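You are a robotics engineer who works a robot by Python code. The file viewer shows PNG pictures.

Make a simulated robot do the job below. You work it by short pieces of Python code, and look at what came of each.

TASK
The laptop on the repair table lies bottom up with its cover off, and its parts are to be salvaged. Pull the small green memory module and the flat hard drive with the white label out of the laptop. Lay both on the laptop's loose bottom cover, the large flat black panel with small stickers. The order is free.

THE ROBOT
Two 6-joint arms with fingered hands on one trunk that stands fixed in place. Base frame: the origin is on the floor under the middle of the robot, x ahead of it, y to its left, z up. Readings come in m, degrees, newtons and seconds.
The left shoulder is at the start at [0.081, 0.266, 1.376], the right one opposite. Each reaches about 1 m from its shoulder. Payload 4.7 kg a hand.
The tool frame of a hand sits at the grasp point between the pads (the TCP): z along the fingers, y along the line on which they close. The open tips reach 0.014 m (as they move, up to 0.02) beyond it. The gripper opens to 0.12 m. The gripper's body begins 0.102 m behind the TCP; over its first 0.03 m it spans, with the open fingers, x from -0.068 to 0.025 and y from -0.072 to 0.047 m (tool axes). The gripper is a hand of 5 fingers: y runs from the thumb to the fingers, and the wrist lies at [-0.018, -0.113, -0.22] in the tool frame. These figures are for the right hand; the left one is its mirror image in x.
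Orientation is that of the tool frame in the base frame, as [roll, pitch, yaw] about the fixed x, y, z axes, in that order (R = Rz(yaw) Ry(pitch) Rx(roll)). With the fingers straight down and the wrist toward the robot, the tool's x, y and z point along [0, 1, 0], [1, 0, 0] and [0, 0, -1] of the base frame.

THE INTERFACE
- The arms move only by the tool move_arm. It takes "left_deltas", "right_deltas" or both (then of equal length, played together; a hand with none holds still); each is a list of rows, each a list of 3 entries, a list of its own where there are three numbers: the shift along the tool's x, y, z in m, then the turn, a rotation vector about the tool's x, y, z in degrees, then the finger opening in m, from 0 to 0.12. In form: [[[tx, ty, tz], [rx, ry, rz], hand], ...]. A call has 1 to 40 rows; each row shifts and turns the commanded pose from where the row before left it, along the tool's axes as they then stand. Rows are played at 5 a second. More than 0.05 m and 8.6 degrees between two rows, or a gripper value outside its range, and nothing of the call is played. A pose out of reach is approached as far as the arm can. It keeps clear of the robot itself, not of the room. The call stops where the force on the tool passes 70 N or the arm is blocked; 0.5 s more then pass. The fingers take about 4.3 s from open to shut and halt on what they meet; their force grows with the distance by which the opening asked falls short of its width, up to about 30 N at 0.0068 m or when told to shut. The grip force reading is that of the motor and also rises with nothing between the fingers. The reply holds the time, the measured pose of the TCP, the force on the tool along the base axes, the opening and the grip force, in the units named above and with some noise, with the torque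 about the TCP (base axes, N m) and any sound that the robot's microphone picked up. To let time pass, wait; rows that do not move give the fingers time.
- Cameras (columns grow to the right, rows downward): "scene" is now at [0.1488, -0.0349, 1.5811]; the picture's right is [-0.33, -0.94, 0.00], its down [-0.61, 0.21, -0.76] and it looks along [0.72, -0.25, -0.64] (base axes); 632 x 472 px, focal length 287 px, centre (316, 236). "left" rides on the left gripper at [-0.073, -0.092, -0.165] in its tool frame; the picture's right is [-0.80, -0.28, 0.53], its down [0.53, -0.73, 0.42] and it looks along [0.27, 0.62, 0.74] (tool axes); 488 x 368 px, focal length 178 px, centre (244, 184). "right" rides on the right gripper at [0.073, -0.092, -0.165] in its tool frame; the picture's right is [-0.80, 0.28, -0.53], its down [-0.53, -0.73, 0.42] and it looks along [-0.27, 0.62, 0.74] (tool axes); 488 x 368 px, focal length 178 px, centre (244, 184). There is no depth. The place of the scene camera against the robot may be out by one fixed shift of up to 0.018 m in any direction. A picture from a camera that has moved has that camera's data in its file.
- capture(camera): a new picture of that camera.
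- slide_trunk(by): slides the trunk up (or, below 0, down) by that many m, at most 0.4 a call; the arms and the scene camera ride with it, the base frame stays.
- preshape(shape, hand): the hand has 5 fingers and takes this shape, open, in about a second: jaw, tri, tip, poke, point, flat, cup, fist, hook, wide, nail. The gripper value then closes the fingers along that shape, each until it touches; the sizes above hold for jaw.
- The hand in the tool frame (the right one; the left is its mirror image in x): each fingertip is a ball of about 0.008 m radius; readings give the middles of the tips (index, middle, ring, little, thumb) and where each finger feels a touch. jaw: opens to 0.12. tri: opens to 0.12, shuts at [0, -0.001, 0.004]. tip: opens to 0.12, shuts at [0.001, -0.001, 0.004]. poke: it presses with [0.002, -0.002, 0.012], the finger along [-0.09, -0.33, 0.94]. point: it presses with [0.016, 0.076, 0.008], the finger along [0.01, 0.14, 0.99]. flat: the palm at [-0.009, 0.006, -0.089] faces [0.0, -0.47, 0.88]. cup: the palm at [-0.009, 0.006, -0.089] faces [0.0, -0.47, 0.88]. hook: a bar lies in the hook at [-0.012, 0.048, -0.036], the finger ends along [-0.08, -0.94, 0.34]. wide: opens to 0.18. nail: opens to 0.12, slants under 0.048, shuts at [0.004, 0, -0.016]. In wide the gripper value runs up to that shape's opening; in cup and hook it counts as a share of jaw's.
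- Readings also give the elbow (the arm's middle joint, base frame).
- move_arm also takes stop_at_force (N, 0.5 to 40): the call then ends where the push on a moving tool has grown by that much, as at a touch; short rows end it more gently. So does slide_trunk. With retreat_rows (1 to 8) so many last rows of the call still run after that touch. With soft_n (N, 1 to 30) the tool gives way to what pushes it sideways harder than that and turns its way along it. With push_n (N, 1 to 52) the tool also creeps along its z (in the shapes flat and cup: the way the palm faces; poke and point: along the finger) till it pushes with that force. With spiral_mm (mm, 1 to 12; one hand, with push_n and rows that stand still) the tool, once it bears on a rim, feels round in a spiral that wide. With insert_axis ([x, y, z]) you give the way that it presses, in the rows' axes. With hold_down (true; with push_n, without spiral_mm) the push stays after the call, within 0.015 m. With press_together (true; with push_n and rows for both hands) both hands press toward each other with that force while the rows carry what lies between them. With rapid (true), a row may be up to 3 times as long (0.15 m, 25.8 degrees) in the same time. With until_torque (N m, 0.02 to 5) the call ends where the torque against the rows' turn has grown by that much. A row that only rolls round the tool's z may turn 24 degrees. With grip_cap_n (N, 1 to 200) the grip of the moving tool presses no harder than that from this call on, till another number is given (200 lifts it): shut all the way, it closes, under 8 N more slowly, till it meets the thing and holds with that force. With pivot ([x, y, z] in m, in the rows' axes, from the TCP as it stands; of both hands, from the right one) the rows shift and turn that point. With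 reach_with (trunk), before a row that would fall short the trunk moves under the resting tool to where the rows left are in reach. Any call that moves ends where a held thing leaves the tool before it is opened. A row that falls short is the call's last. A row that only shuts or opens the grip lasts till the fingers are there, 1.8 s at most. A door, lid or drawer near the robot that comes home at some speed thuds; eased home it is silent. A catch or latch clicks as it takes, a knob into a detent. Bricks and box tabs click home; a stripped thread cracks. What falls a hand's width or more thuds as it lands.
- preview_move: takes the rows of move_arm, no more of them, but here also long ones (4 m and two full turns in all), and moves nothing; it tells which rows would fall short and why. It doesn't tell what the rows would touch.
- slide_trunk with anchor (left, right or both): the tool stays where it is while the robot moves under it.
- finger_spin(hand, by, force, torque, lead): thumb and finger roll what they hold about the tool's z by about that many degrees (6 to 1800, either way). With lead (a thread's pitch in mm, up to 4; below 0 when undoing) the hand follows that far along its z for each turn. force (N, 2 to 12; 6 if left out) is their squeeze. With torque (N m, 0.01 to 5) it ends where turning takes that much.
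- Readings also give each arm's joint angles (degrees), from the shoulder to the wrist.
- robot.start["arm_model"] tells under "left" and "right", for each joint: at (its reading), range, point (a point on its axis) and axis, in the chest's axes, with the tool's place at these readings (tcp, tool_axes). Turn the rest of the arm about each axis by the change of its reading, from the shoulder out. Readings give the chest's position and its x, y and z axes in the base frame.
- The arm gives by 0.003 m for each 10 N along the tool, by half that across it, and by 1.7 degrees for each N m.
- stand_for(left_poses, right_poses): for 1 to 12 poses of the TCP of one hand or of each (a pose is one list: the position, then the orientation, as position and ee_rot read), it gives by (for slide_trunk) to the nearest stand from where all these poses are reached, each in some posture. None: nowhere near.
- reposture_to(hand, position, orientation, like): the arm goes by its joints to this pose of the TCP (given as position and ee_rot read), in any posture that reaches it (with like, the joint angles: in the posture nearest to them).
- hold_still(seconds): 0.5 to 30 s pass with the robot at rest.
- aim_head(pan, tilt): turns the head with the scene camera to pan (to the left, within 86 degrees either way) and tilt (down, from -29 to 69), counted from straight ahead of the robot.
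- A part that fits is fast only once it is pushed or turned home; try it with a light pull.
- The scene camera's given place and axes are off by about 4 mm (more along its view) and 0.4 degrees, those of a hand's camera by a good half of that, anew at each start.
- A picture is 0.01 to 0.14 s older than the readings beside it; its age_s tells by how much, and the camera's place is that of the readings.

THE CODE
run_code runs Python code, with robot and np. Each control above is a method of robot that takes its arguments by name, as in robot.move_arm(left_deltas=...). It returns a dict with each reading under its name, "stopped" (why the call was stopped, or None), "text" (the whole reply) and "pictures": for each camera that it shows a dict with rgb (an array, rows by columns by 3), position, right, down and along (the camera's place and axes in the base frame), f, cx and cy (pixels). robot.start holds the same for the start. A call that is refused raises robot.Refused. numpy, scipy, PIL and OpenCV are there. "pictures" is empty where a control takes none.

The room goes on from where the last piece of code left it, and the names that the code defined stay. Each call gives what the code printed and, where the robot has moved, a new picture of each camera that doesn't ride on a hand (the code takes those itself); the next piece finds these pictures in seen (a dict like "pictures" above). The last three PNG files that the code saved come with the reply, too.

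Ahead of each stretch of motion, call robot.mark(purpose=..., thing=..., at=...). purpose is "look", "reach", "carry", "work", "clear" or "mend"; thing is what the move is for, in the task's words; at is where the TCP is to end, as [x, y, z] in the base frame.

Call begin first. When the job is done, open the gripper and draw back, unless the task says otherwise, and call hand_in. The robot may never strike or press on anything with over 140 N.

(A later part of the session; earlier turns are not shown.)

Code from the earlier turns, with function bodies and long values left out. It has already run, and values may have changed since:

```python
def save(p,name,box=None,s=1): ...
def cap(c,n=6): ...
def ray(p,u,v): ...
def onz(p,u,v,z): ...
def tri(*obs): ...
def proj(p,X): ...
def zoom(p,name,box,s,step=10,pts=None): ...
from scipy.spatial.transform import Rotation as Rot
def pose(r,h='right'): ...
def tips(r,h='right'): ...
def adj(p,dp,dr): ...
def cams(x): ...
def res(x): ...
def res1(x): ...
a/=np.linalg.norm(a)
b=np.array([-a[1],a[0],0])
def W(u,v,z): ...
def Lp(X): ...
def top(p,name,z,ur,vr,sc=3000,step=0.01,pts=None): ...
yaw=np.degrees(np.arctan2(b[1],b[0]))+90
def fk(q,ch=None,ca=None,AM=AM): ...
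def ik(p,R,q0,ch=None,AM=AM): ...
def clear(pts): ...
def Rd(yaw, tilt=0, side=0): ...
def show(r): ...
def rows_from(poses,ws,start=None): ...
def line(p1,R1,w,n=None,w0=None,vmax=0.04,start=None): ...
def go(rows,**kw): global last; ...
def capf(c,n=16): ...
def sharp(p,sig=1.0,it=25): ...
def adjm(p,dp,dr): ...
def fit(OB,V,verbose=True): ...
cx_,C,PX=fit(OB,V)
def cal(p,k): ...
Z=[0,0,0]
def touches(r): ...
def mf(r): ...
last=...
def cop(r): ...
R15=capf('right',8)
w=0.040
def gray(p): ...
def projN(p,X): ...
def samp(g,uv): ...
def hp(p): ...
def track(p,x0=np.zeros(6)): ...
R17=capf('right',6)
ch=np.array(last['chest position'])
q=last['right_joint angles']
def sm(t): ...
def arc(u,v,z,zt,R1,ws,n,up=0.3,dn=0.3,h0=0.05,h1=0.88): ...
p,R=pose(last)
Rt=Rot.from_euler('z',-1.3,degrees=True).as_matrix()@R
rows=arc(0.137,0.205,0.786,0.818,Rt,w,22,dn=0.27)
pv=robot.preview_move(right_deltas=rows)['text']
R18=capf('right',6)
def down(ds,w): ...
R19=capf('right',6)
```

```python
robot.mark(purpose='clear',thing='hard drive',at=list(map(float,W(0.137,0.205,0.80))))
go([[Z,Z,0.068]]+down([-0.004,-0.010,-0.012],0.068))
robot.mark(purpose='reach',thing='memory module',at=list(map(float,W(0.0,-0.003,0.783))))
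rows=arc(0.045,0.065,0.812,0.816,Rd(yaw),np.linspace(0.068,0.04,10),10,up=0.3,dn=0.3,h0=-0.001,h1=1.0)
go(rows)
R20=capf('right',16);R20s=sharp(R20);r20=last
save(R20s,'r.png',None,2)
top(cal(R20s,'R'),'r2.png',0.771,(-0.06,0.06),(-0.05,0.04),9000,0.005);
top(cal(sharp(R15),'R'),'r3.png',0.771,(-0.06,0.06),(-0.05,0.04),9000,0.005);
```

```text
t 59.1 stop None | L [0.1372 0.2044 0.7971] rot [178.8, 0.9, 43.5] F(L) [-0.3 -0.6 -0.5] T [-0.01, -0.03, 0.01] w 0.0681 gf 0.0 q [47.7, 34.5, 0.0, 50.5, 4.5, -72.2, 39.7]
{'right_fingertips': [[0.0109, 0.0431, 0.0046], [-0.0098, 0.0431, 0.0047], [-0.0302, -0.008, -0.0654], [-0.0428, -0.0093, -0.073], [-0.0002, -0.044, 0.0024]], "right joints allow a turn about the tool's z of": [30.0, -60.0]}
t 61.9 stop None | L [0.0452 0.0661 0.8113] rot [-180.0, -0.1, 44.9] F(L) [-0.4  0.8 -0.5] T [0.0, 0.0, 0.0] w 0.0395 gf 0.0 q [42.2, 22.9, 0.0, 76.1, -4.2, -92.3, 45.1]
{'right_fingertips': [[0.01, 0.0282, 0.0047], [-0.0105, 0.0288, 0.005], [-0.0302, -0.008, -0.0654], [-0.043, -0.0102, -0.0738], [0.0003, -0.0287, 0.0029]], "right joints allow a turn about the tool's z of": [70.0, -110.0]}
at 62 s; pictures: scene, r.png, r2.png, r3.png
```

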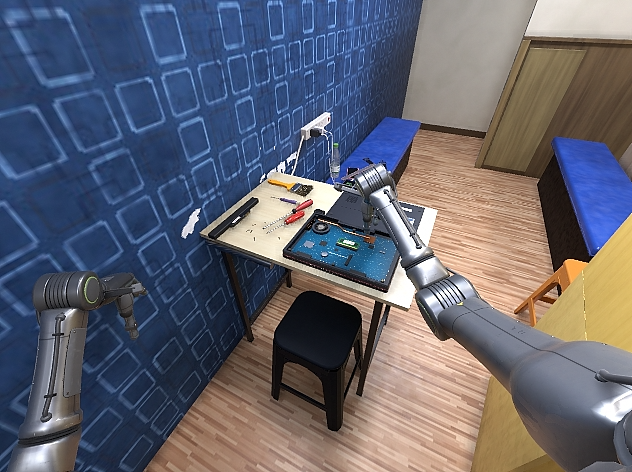

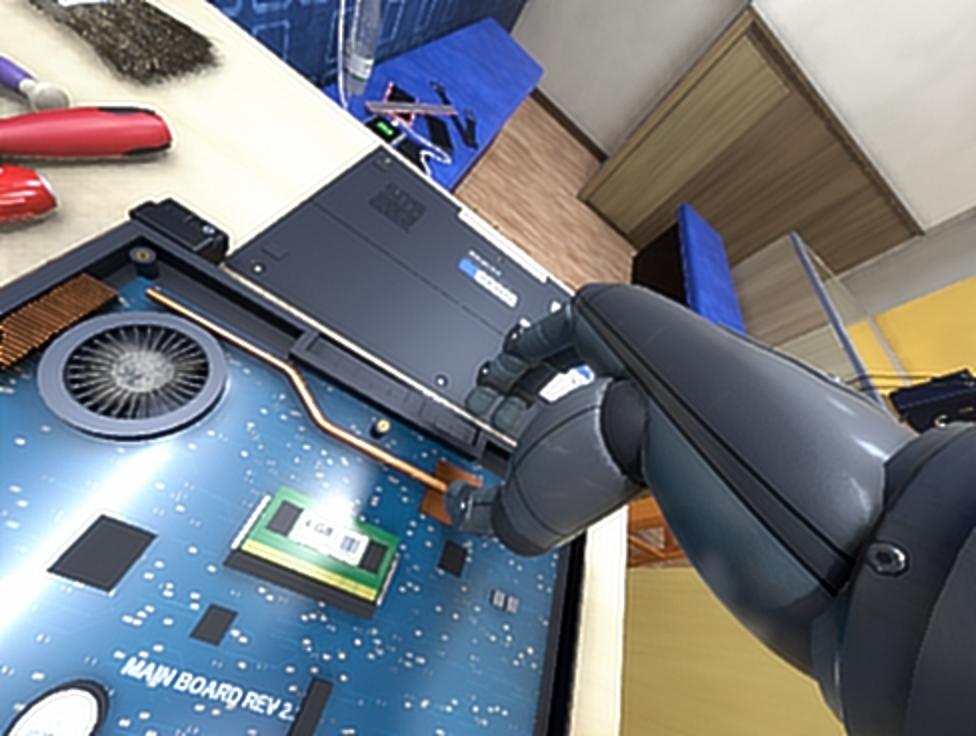

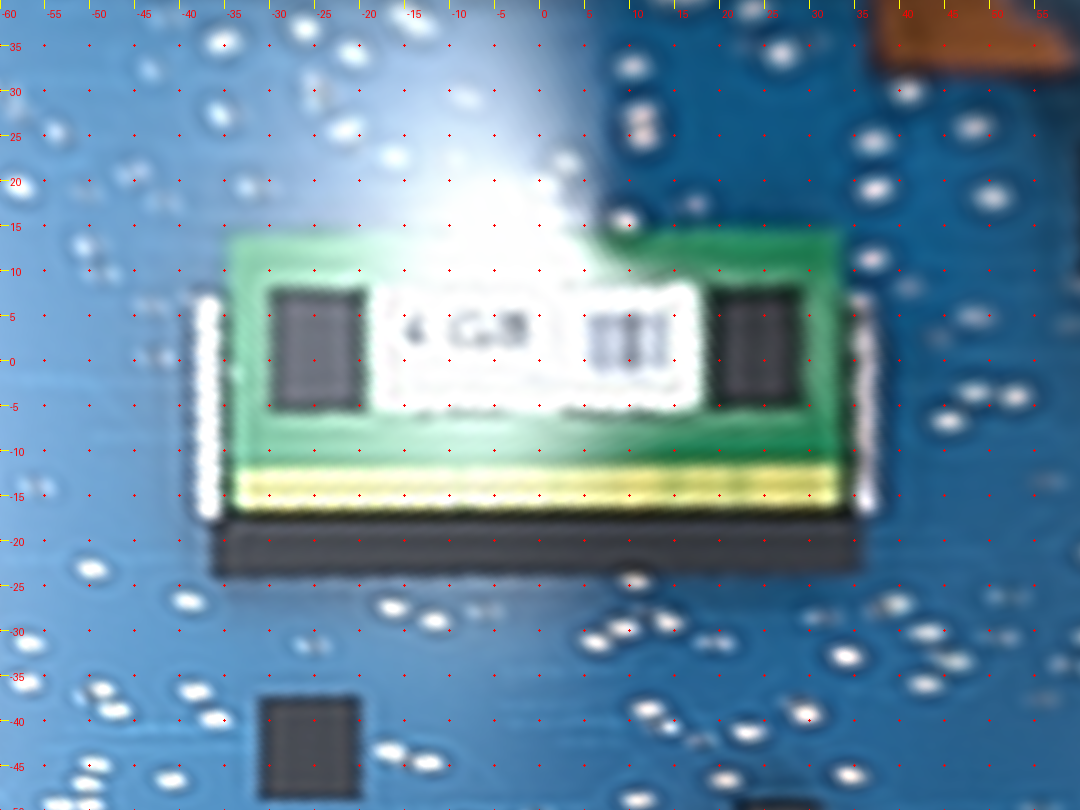

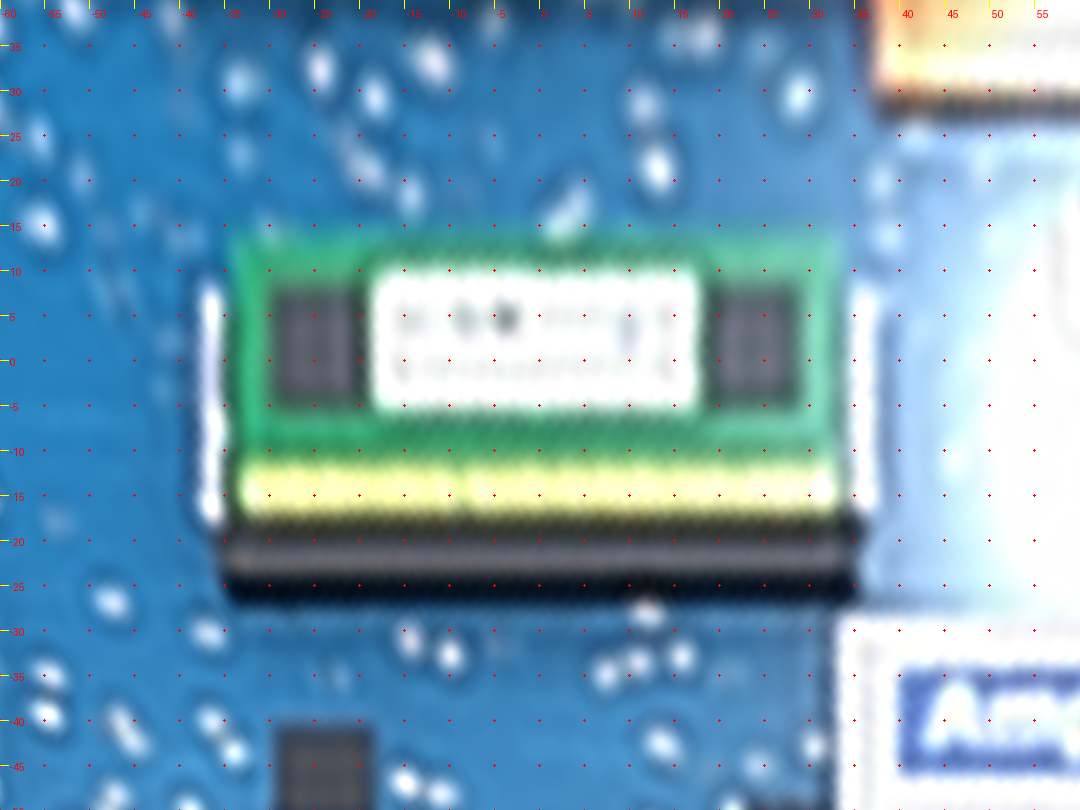

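```python
robot.mark(purpose='reach',thing='memory module',at=list(map(float,W(0.0,-0.001,0.768))))
last=robot.preshape(shape='nail',hand='right');show(last)
go(line(W(0.002,-0.001,0.792),Rd(yaw),0.036,n=8))
print([Lp(t) for t in tips(last)])
R21=capf('right',16);R21s=sharp(R21);r21=last;S21=capf('scene',8)
zoom(cal(R21s,'R'),'r.png',(170,150,310,290),7,pts=tips(last))
top(cal(R21s,'R'),'r2.png',0.771,(-0.06,0.06),(-0.05,0.04),9000,0.005);
zoom(cal(S21,'S'),'s.png',(320,180,430,270),10,pts=tips(last))
```

```text
t 62.8 stop None | L [0.0452 0.0663 0.811 ] rot [-180.0, -0.1, 44.9] F(L) [ 0.1 -0.2 -0.7] T [0.02, 0.02, 0.02] w 0.1139 gf 0.1 q [42.2, 22.9, 0.0, 76.1, -4.3, -92.2, 45.1]
{'right_fingertips': [[0.0006, 0.066, 0.004], [-0.0097, -0.005, -0.0543], [-0.0302, -0.008, -0.0654], [-0.043, -0.0102, -0.0738], [0.0002, -0.068, 0.0027]]}
t 65.1 stop None | L [ 0.0015 -0.0009  0.7939] rot [179.9, -0.1, 44.9] F(L) [ 0.1 -0.8  0.1] T [0.02, 0.0, 0.01] w 0.0344 gf 0.0 q [40.5, 14.3, 0.0, 81.0, -12.7, -95.7, 46.4]
{'right_fingertips': [[0.0025, 0.0243, -0.0161], [-0.011, -0.0046, -0.0574], [-0.0303, -0.0078, -0.0664], [-0.043, -0.0102, -0.0738], [0.002, -0.0255, -0.0176]], "right joints allow a turn about the tool's z of": [80.0, -130.0]}
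[array([-0.001 ,  0.0234,  0.81  ]), array([ 0.0126, -0.0056,  0.8513]), array([ 0.0319, -0.0088,  0.8602]), array([ 0.0446, -0.0112,  0.8676]), array([-0.0005, -0.0264,  0.8115])]
at 65 s; pictures: scene, r.png, r2.png, s.png
```

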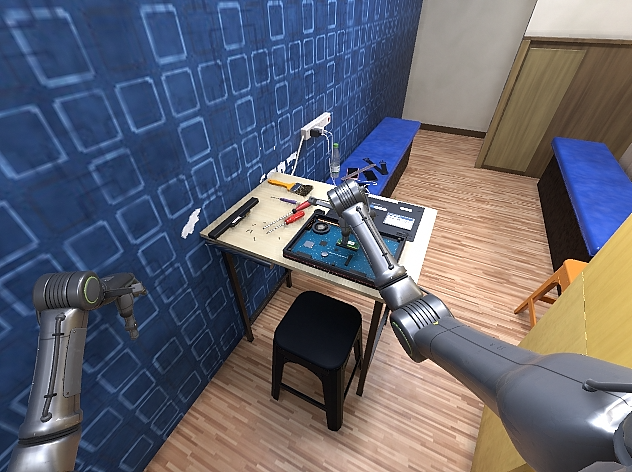

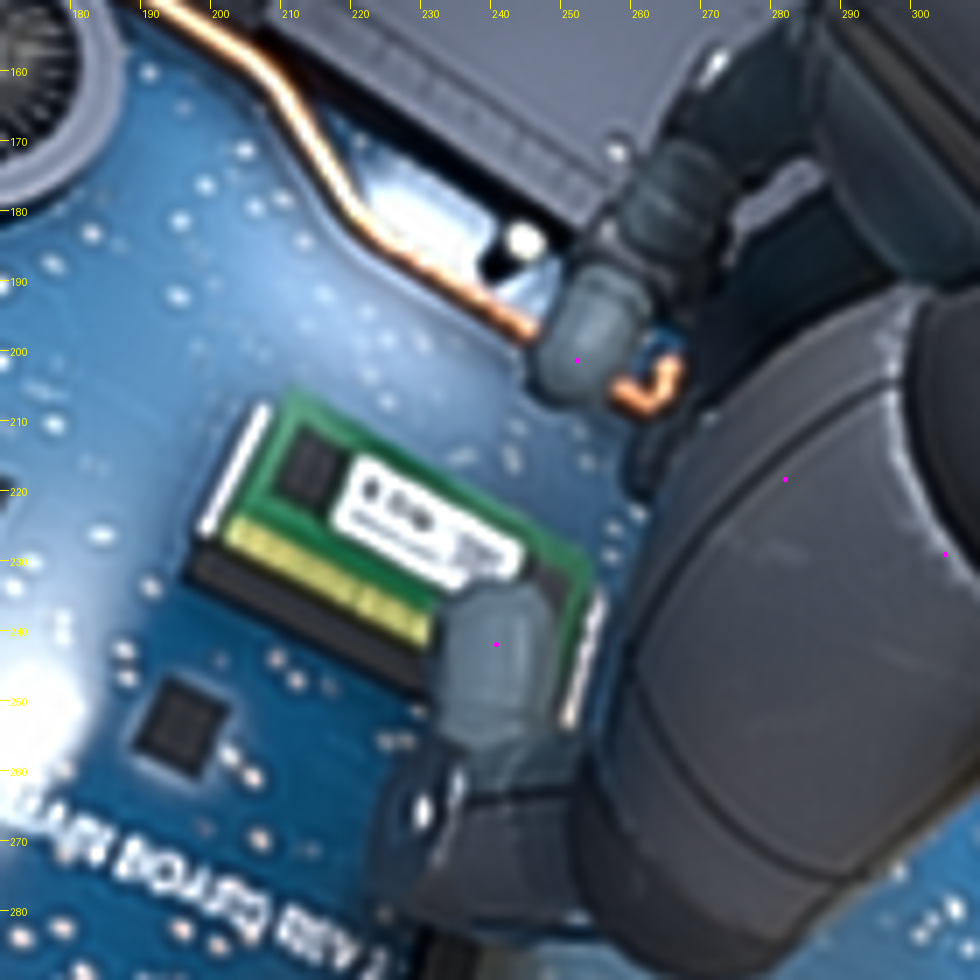

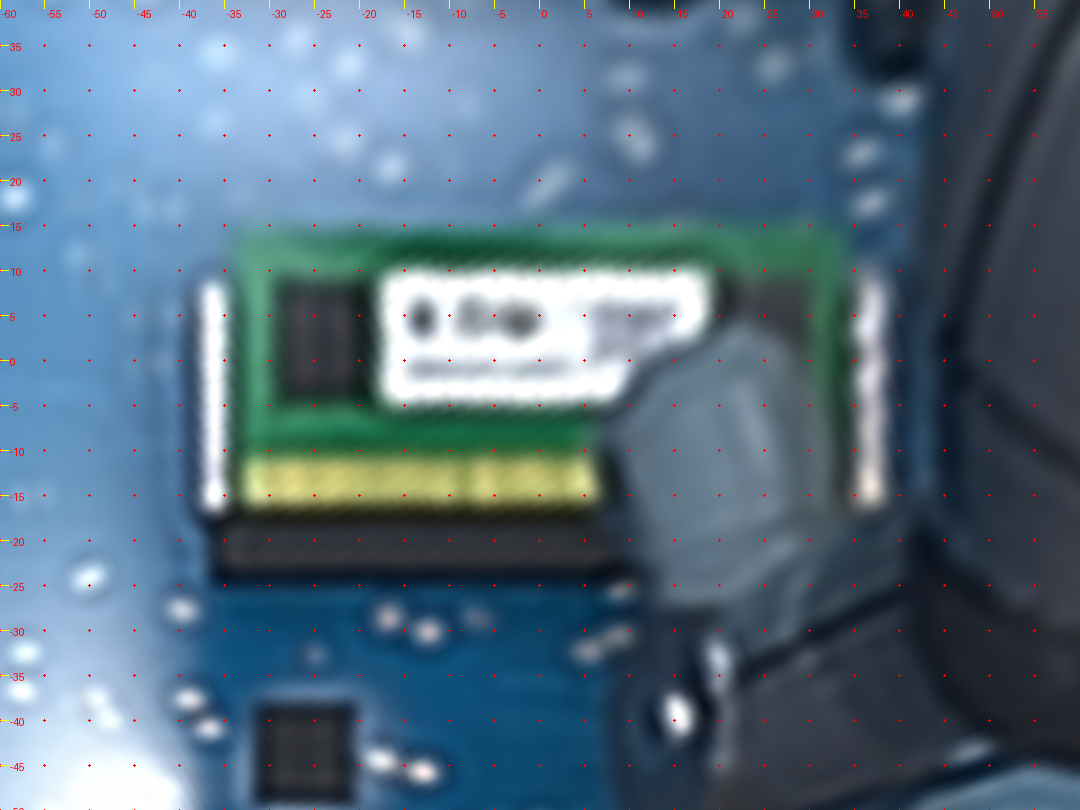

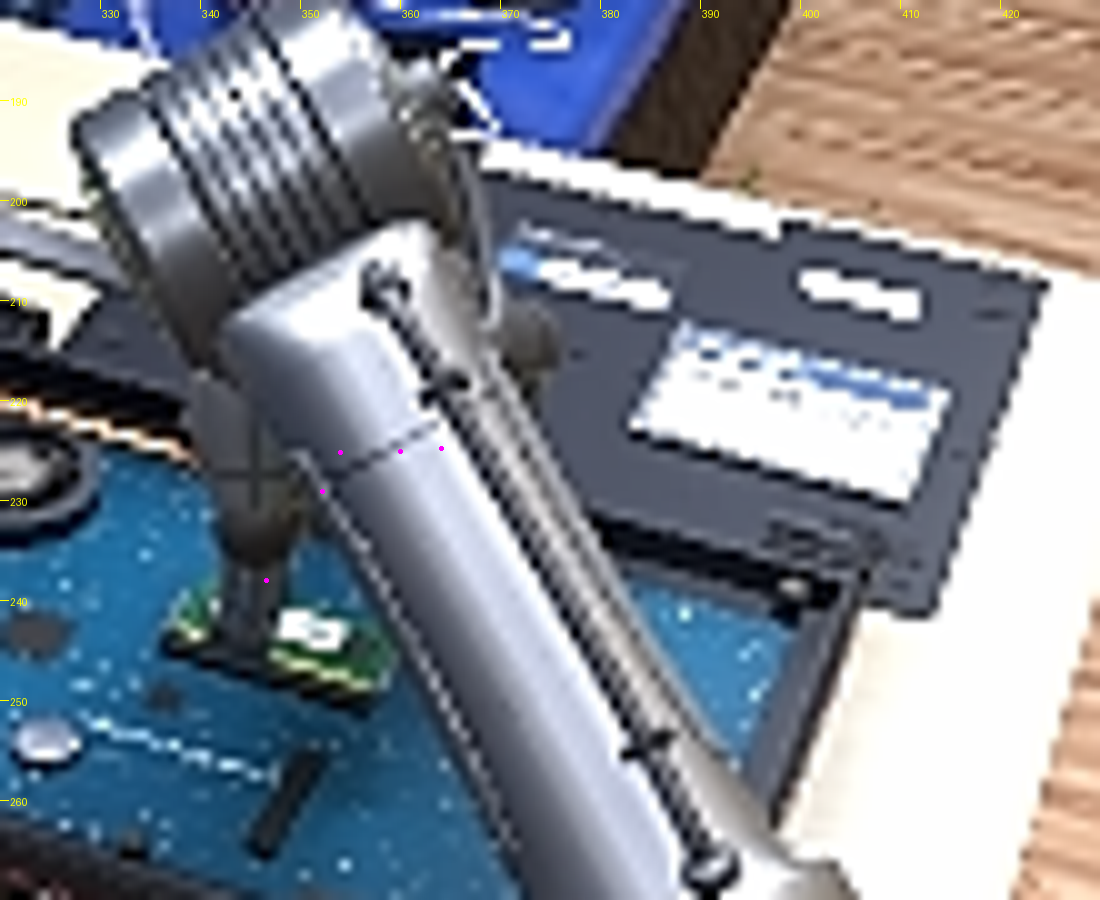

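```python
rows=down([0.005,0.005,0.005,0.005,0.003,0.002]+[0.001]*14,0.040)
rows[0][0][0]-=0.0005;rows[0][0][1]+=0.0005
go(rows,stop_at_force=2.5)
print([Lp(t) for t in tips(last)]);print(touches(last),mf(last))
R22=capf('right',12);R22s=sharp(R22);r22=last
zoom(cal(R22s,'R'),'r.png',(170,150,310,290),7,pts=tips(last))
top(cal(R22s,'R'),'r2.png',0.771,(-0.06,0.06),(-0.05,0.04),9000,0.005);
```

```text
t 68.0 stop stopped in row 12 (right hand): the force on the tool changed by as much as was asked; the commanded pose now lies on the row's line, as far along as the tool got | L [ 0.0018 -0.0023  0.766 ] rot [-180.0, -0.1, 44.9] F(L) [-0.1  1.1  1.2] T [0.01, 0.05, -0.01] w 0.0408 gf 0.1 q [38.9, 13.4, 0.0, 79.0, -13.4, -92.2, 47.2]
{'right_fingertips': [[0.0016, 0.0295, -0.0145], [-0.0113, -0.005, -0.055], [-0.0297, -0.0081, -0.0663], [-0.043, -0.0102, -0.0738], [0.0017, -0.0291, -0.0165]], 'right_touch': [None, None, None, None, [-0.0031, -0.0219, -0.0082]], "right joints allow a turn about the tool's z of": [70.0, -130.0], 'stopped in row 12 (right hand)': "the force on the tool changed by as much as was asked; the commanded pose now lies on the row's line, as far along as the tool got"}
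[array([0.0002, 0.0272, 0.7805]), array([ 0.0132, -0.0073,  0.821 ]), array([ 0.0317, -0.0103,  0.8322]), array([ 0.045 , -0.0124,  0.8397]), array([ 0.0002, -0.0314,  0.7825])]
[None, None, None, None, array([ 0.005 , -0.0242,  0.7742])] [-0.14  1.13  1.2 ]
at 68 s; pictures: scene, r.png, r2.png
```

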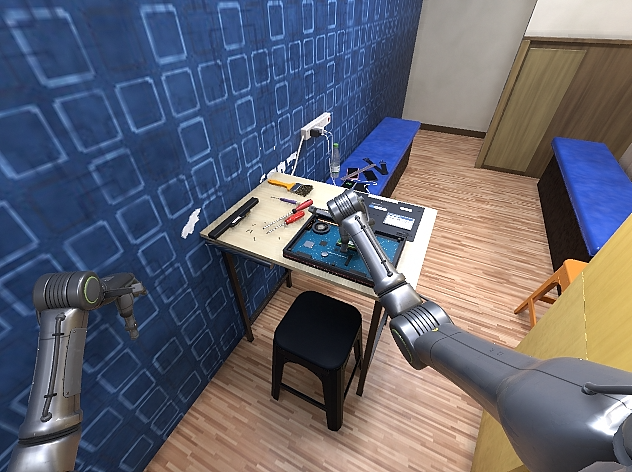

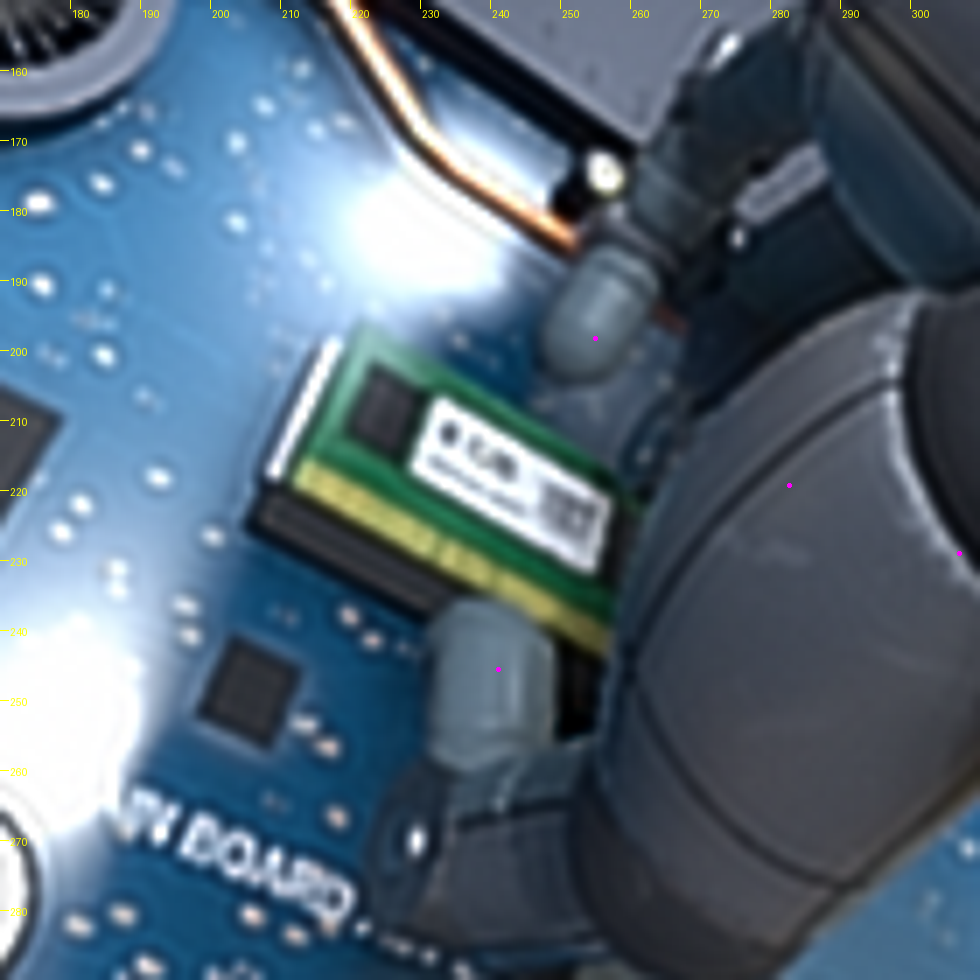

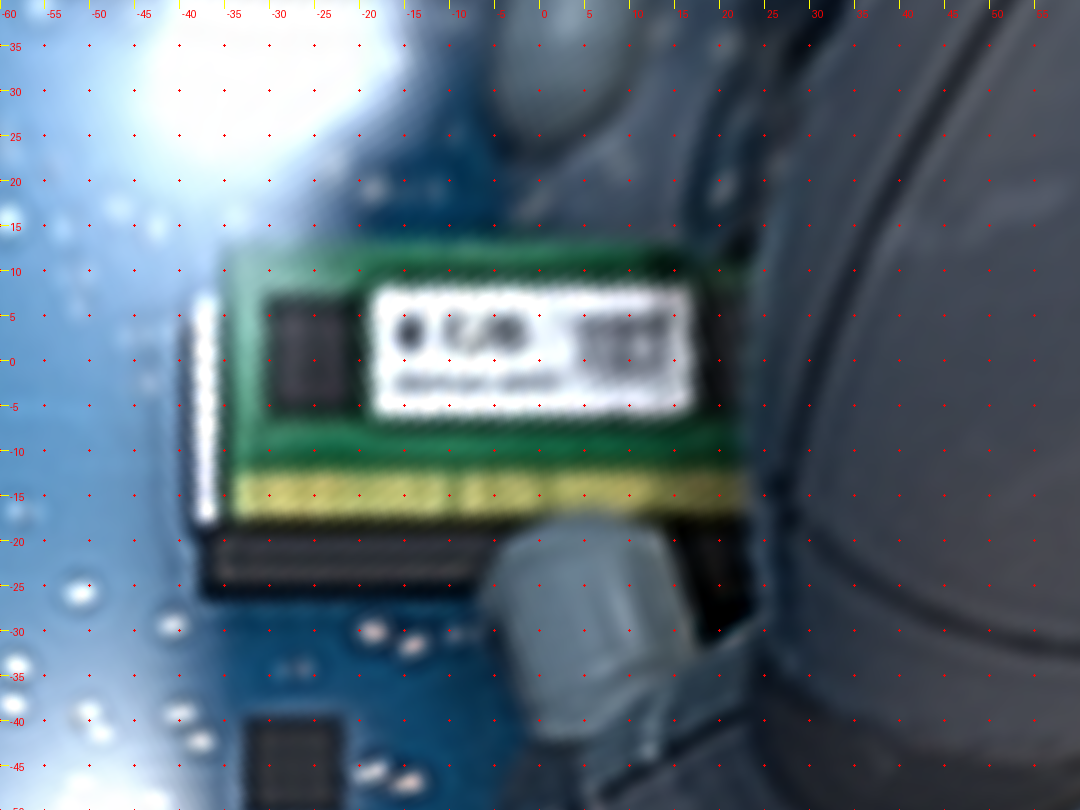

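```python
go([[[0,0.0003,0],[1.2,0,0],0.04]]*3+[[[0,0.0002,0],[0.8,0,0],0.04]]*6,pivot=[0.001,-0.022,-0.008],stop_at_force=2)
print([Lp(t) for t in tips(last)]);print(touches(last),mf(last))
R23=capf('right',12);R23s=sharp(R23);r23=last
zoom(cal(R23s,'R'),'r.png',(170,150,310,290),7,pts=tips(last))
top(cal(R23s,'R'),'r2.png',0.771,(-0.06,0.06),(-0.05,0.04),9000,0.005);
```

```text
t 69.5 stop stopped in row 5 (right hand): the force on the tool changed by as much as was asked; the commanded pose now lies on the row's line, as far along as the tool got | L [ 0.0011 -0.0015  0.7658] rot [-176.5, 0.0, 45.0] F(L) [-0.1 -0.1  1.9] T [-0.08, -0.06, 0.01] w 0.0401 gf 0.2 q [40.4, 14.7, 0.0, 76.8, -9.7, -93.8, 47.3]
{'right_fingertips': [[0.0016, 0.0295, -0.0145], [-0.0113, -0.005, -0.055], [-0.0297, -0.0081, -0.0663], [-0.043, -0.0102, -0.0738], [0.0024, -0.029, -0.0167]], 'right_touch': [[0.001, 0.0498, -0.0133], None, None, None, None], "right joints allow a turn about the tool's z of": [70.0, -120.0], 'stopped in row 5 (right hand)': "the force on the tool changed by as much as was asked; the commanded pose now lies on the row's line, as far along as the tool got"}
[array([-0.0006,  0.0288,  0.7785]), array([ 0.0124, -0.0031,  0.821 ]), array([ 0.0308, -0.0054,  0.8325]), array([ 0.0441, -0.0071,  0.8401]), array([-0.0013, -0.0294,  0.7842])]
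[array([-0.0001,  0.049 ,  0.776 ]), None, None, None, None] [-0.07 -0.07  1.9 ]
at 70 s; pictures: scene, r.png, r2.png
```

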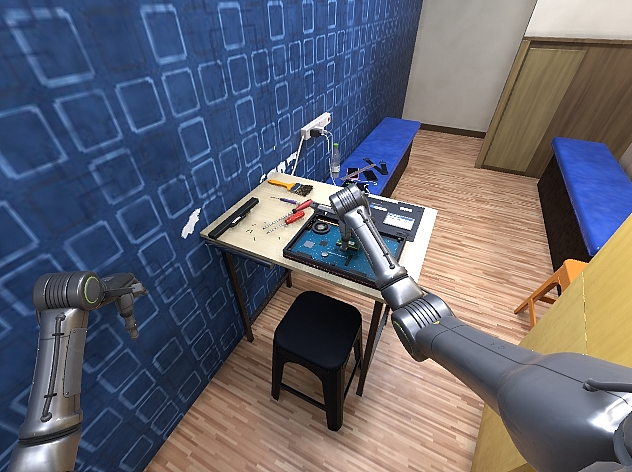

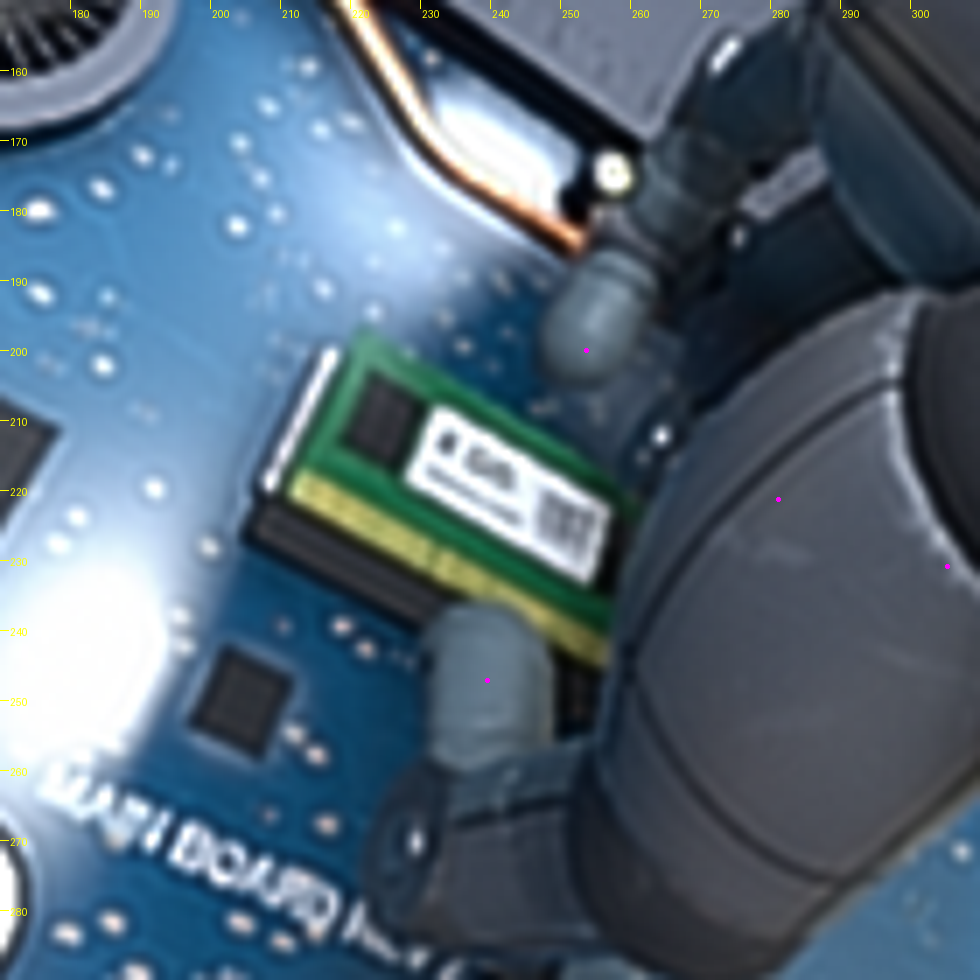

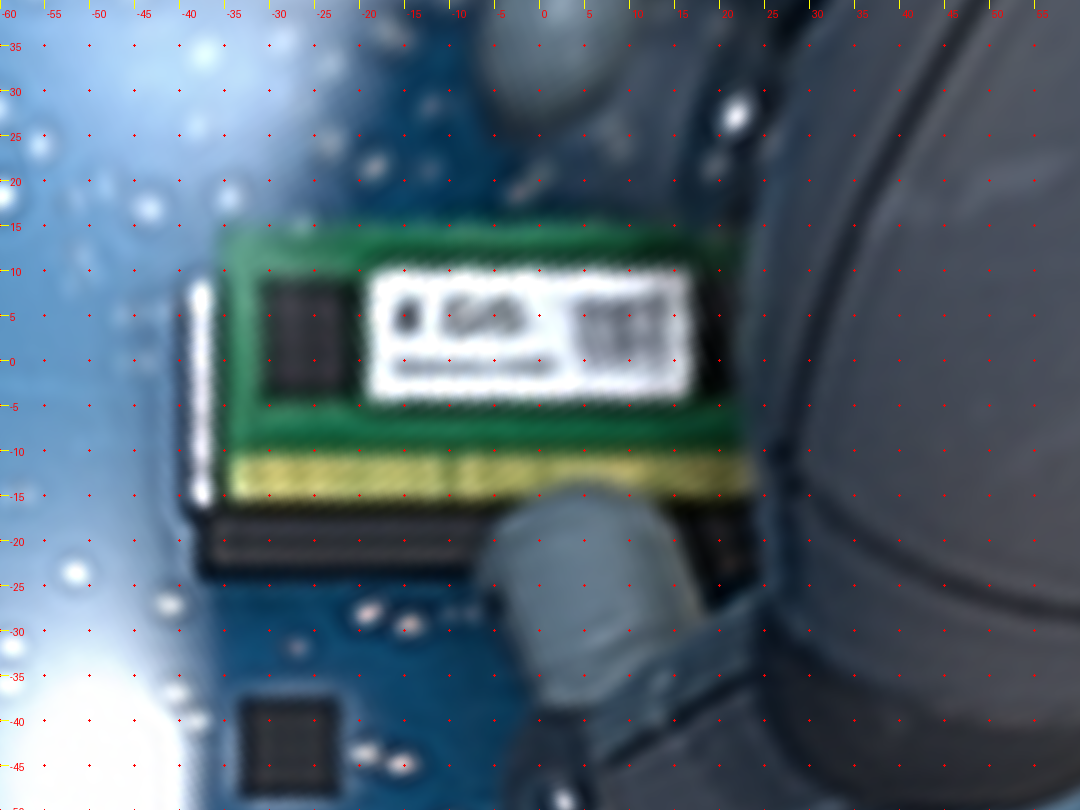

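```python
rows=[[Z,Z,0.033]]+down([0.001,0.001],0.033)+[[Z,Z,0.033]]*2
go(rows,grip_cap_n=6,stop_at_force=5)
print([Lp(t) for t in tips(last)]);print(touches(last),mf(last))
def look(n=10):
    global Rl
    Rl=capf('right',n);s=sharp(Rl)
    zoom(cal(s,'R'),'r.png',(170,150,310,290),7,pts=tips(last))
    top(cal(s,'R'),'r2.png',0.771,(-0.06,0.06),(-0.05,0.04),9000,0.005)
    return Rl
R24=look();r24=last
```

```text
t 71.4 stop None | L [ 0.0014 -0.002   0.765 ] rot [-176.2, -0.3, 45.1] F(L) [-1.2 -2.9  3.5] T [-0.09, -0.14, 0.04] w 0.0334 gf 0.1 q [40.3, 14.9, 0.0, 76.8, -9.1, -93.8, 47.3]
{'right_mean force': [-1.34, 1.85, 2.41], 'right_fingertips': [[0.0025, 0.0241, -0.0151], [-0.0113, -0.005, -0.055], [-0.0293, -0.0089, -0.0652], [-0.043, -0.0102, -0.0738], [0.0021, -0.026, -0.0168]], 'right_touch': [[0.0006, 0.047, -0.0167], None, None, None, None], "right joints allow a turn about the tool's z of": [70.0, -120.0]}
[array([-0.0011,  0.0231,  0.7785]), array([ 0.013 , -0.0033,  0.8202]), array([ 0.0311, -0.0064,  0.8305]), array([ 0.0448, -0.0071,  0.8391]), array([-0.0005, -0.0268,  0.7835])]
[array([0.0007, 0.046 , 0.7786]), None, None, None, None] [-0.36 -2.26  2.41]
at 71 s; pictures: scene, r.png, r2.png
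```

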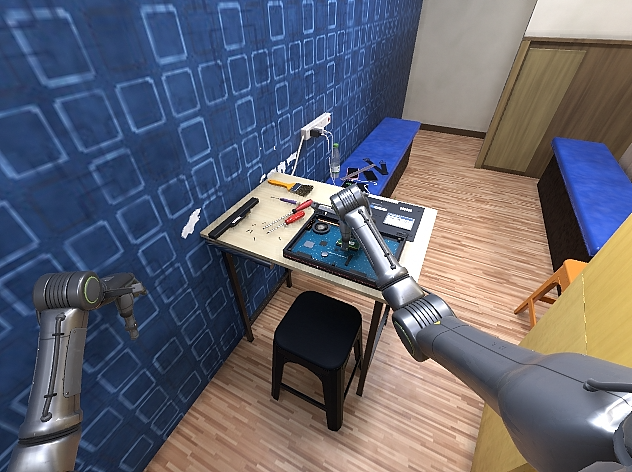

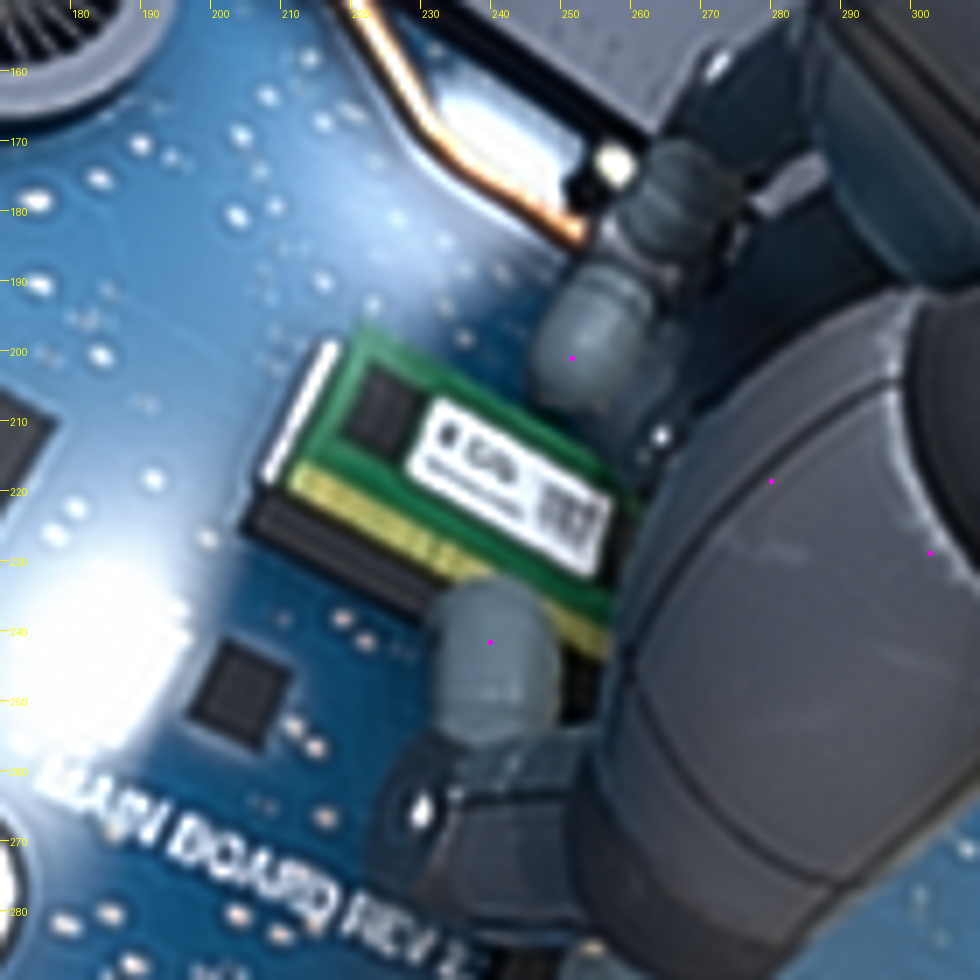

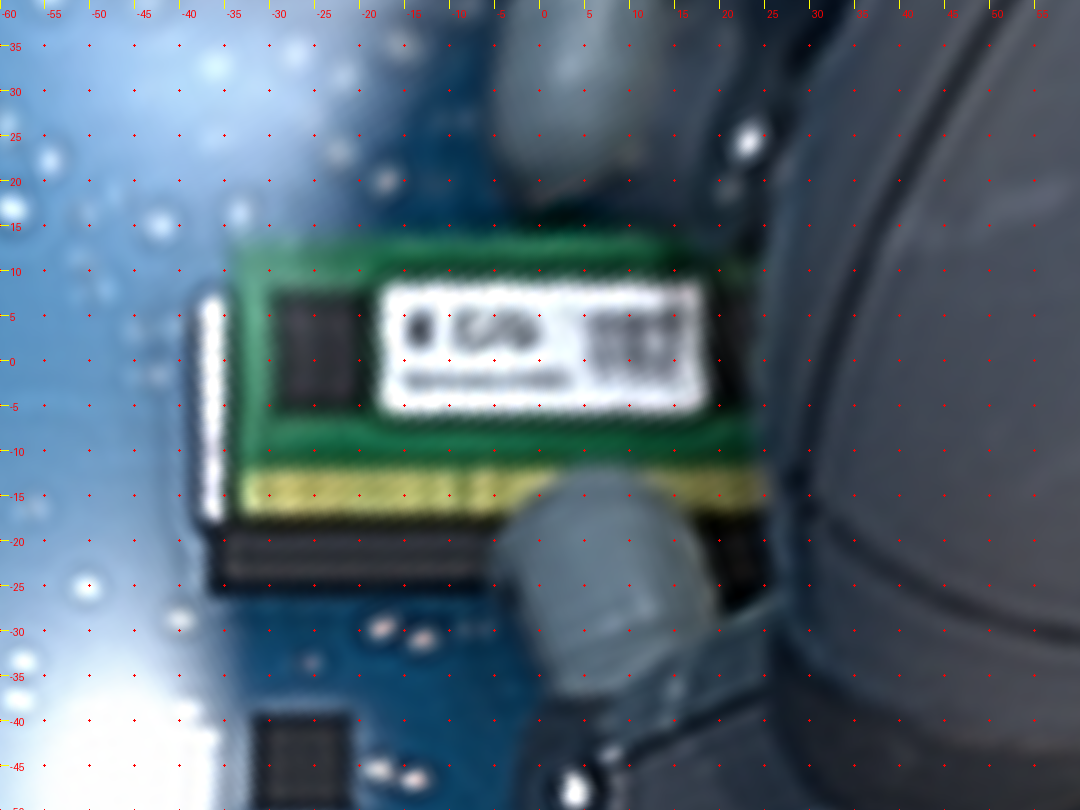

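```python
def wrow(du,dv,dz,w,rot=Z):
    p,R=pose(last);return [list(map(float,R.T@(a*du+b*dv+np.array([0,0,dz])))),rot,w]
go([wrow(0,-0.002,-0.0005,0.033),wrow(0,-0.002,-0.0005,0.033),[Z,Z,0.033],[Z,Z,0.033]])
print([Lp(t) for t in tips(last)]);print(touches(last),mf(last))
R25=look();r25=last
```

```text
t 72.5 stop None | L [ 0.0018 -0.0046  0.7652] rot [-176.2, -0.3, 45.1] F(L) [-0.8 -0.9  4.1] T [-0.16, -0.15, 0.01] w 0.0341 gf 0.0 q [40.1, 14.7, 0.0, 77.3, -9.3, -94.0, 47.3]
{'right_mean force': [-0.09, 1.67, 3.33], 'right_fingertips': [[0.0018, 0.0265, -0.0141], [-0.0113, -0.005, -0.055], [-0.0293, -0.0089, -0.0652], [-0.043, -0.0102, -0.0738], [0.0021, -0.026, -0.0168]], 'right_touch': [[-0.0002, 0.0498, -0.0157], None, None, None, None], "right joints allow a turn about the tool's z of": [70.0, -120.0]}
[array([-0.0001,  0.0228,  0.7775]), array([ 0.0134, -0.0059,  0.8204]), array([ 0.0314, -0.009 ,  0.8307]), array([ 0.0452, -0.0097,  0.8393]), array([-0.0001, -0.0294,  0.7837])]
[array([0.0018, 0.0461, 0.7776]), None, None, None, None] [-1.11 -1.25  3.33]
at 73 s; pictures: scene, r.png, r2.png
```

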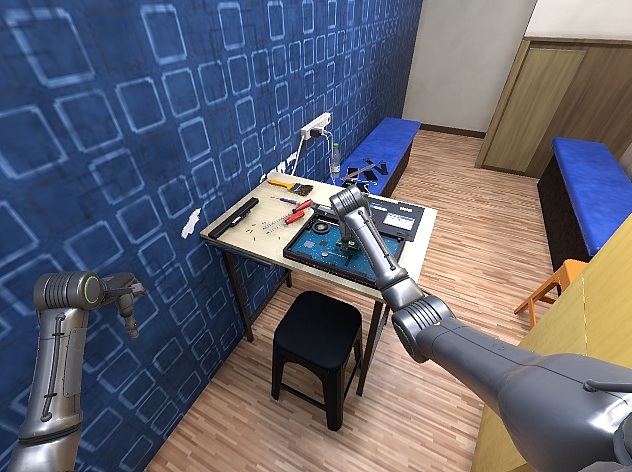

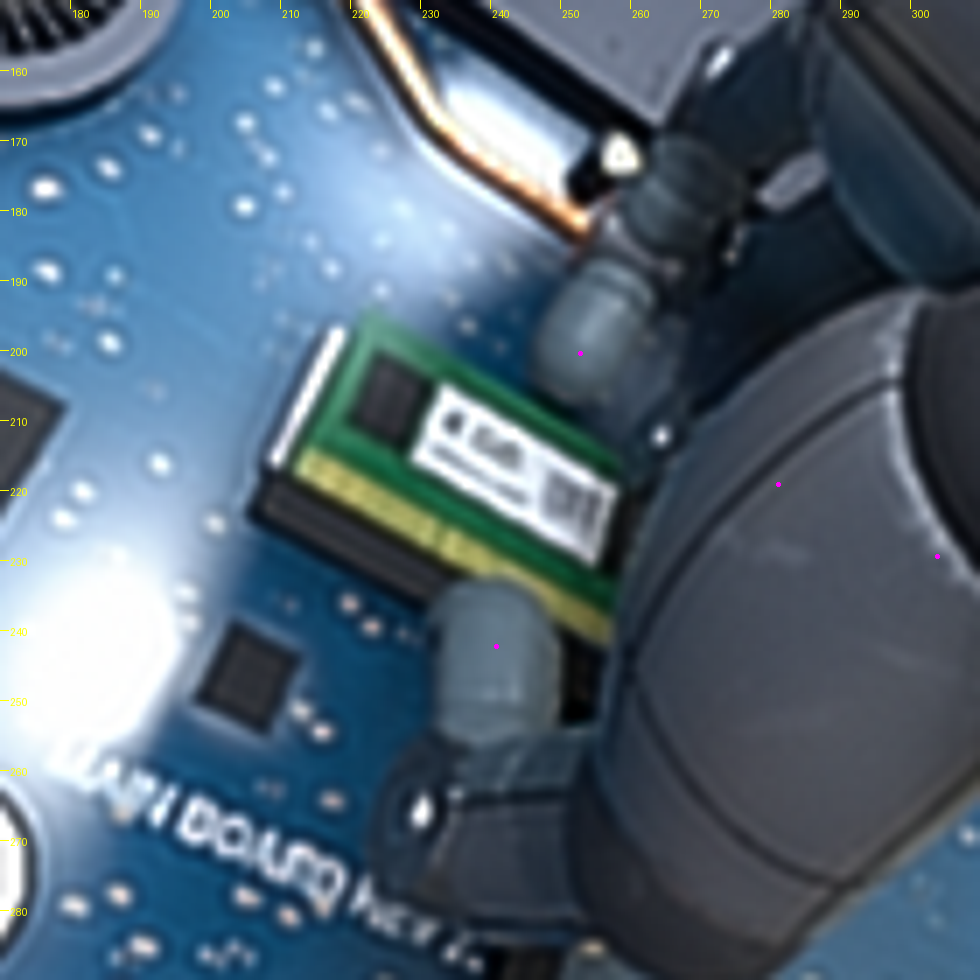

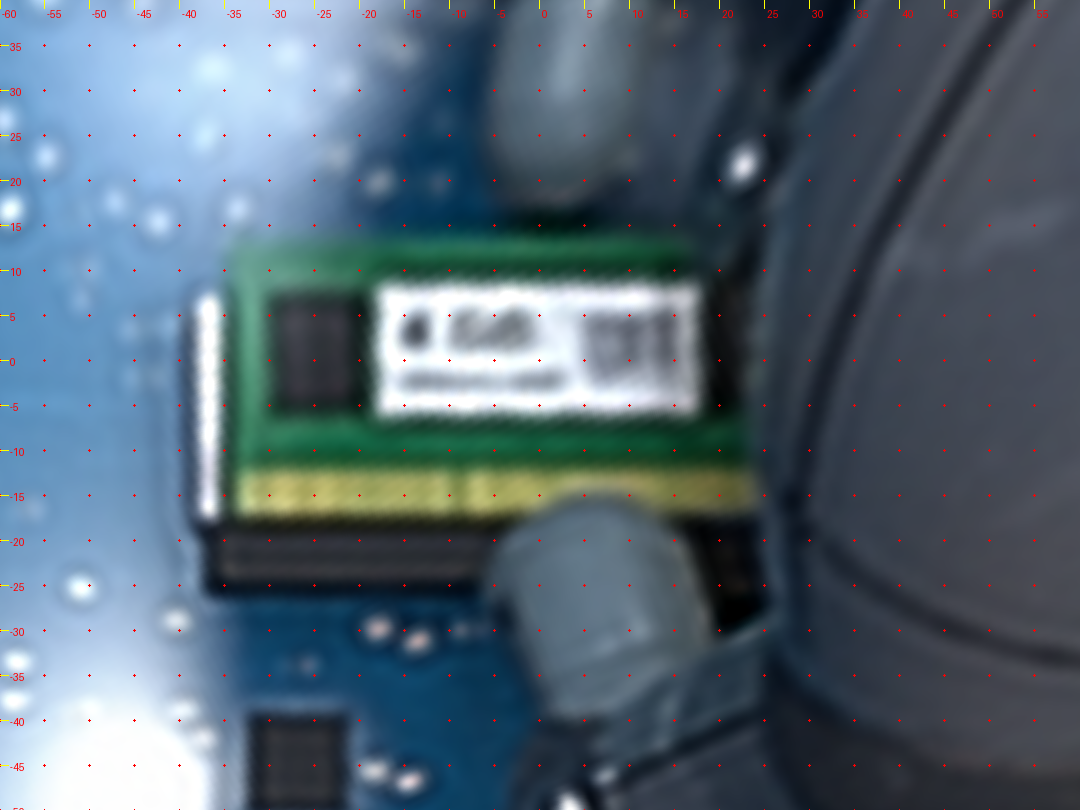

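```python
go([[Z,Z,0.023],[Z,Z,0.023],[Z,Z,0.023]],grip_cap_n=6)
print([Lp(t) for t in tips(last)]);print(touches(last),mf(last))
R26=look();r26=last
```

```text
t 74.4 stop None | L [ 0.0038 -0.0022  0.7634] rot [-175.9, -0.2, 44.9] F(L) [-0.4  3.8  1.7] T [0.02, 0.03, 0.0] w 0.0249 gf 4.9 q [40.2, 14.9, 0.0, 77.0, -9.0, -94.1, 47.4]
{'right_mean force': [1.61, -1.65, 2.06], 'right_fingertips': [[0.0035, 0.0207, -0.0151], [-0.0111, -0.0041, -0.0665], [-0.0303, -0.0066, -0.0753], [-0.0446, -0.0085, -0.0811], [0.0029, -0.021, -0.0181]], 'right_touch': [[0.0023, 0.015, -0.0118], None, None, None, [-0.0012, -0.0143, -0.0088]], "right joints allow a turn about the tool's z of": [70.0, -120.0]}
[array([0.0003, 0.0195, 0.777 ]), array([ 0.0151, -0.0015,  0.83  ]), array([ 0.0343, -0.0034,  0.8389]), array([ 0.0486, -0.0048,  0.8447]), array([ 0.0009, -0.0218,  0.783 ])]
[array([0.0015, 0.0136, 0.7741]), None, None, None, array([ 0.005 , -0.0158,  0.7732])] [0.02 2.31 2.06]
at 74 s; pictures: scene, r.png, r2.png
```

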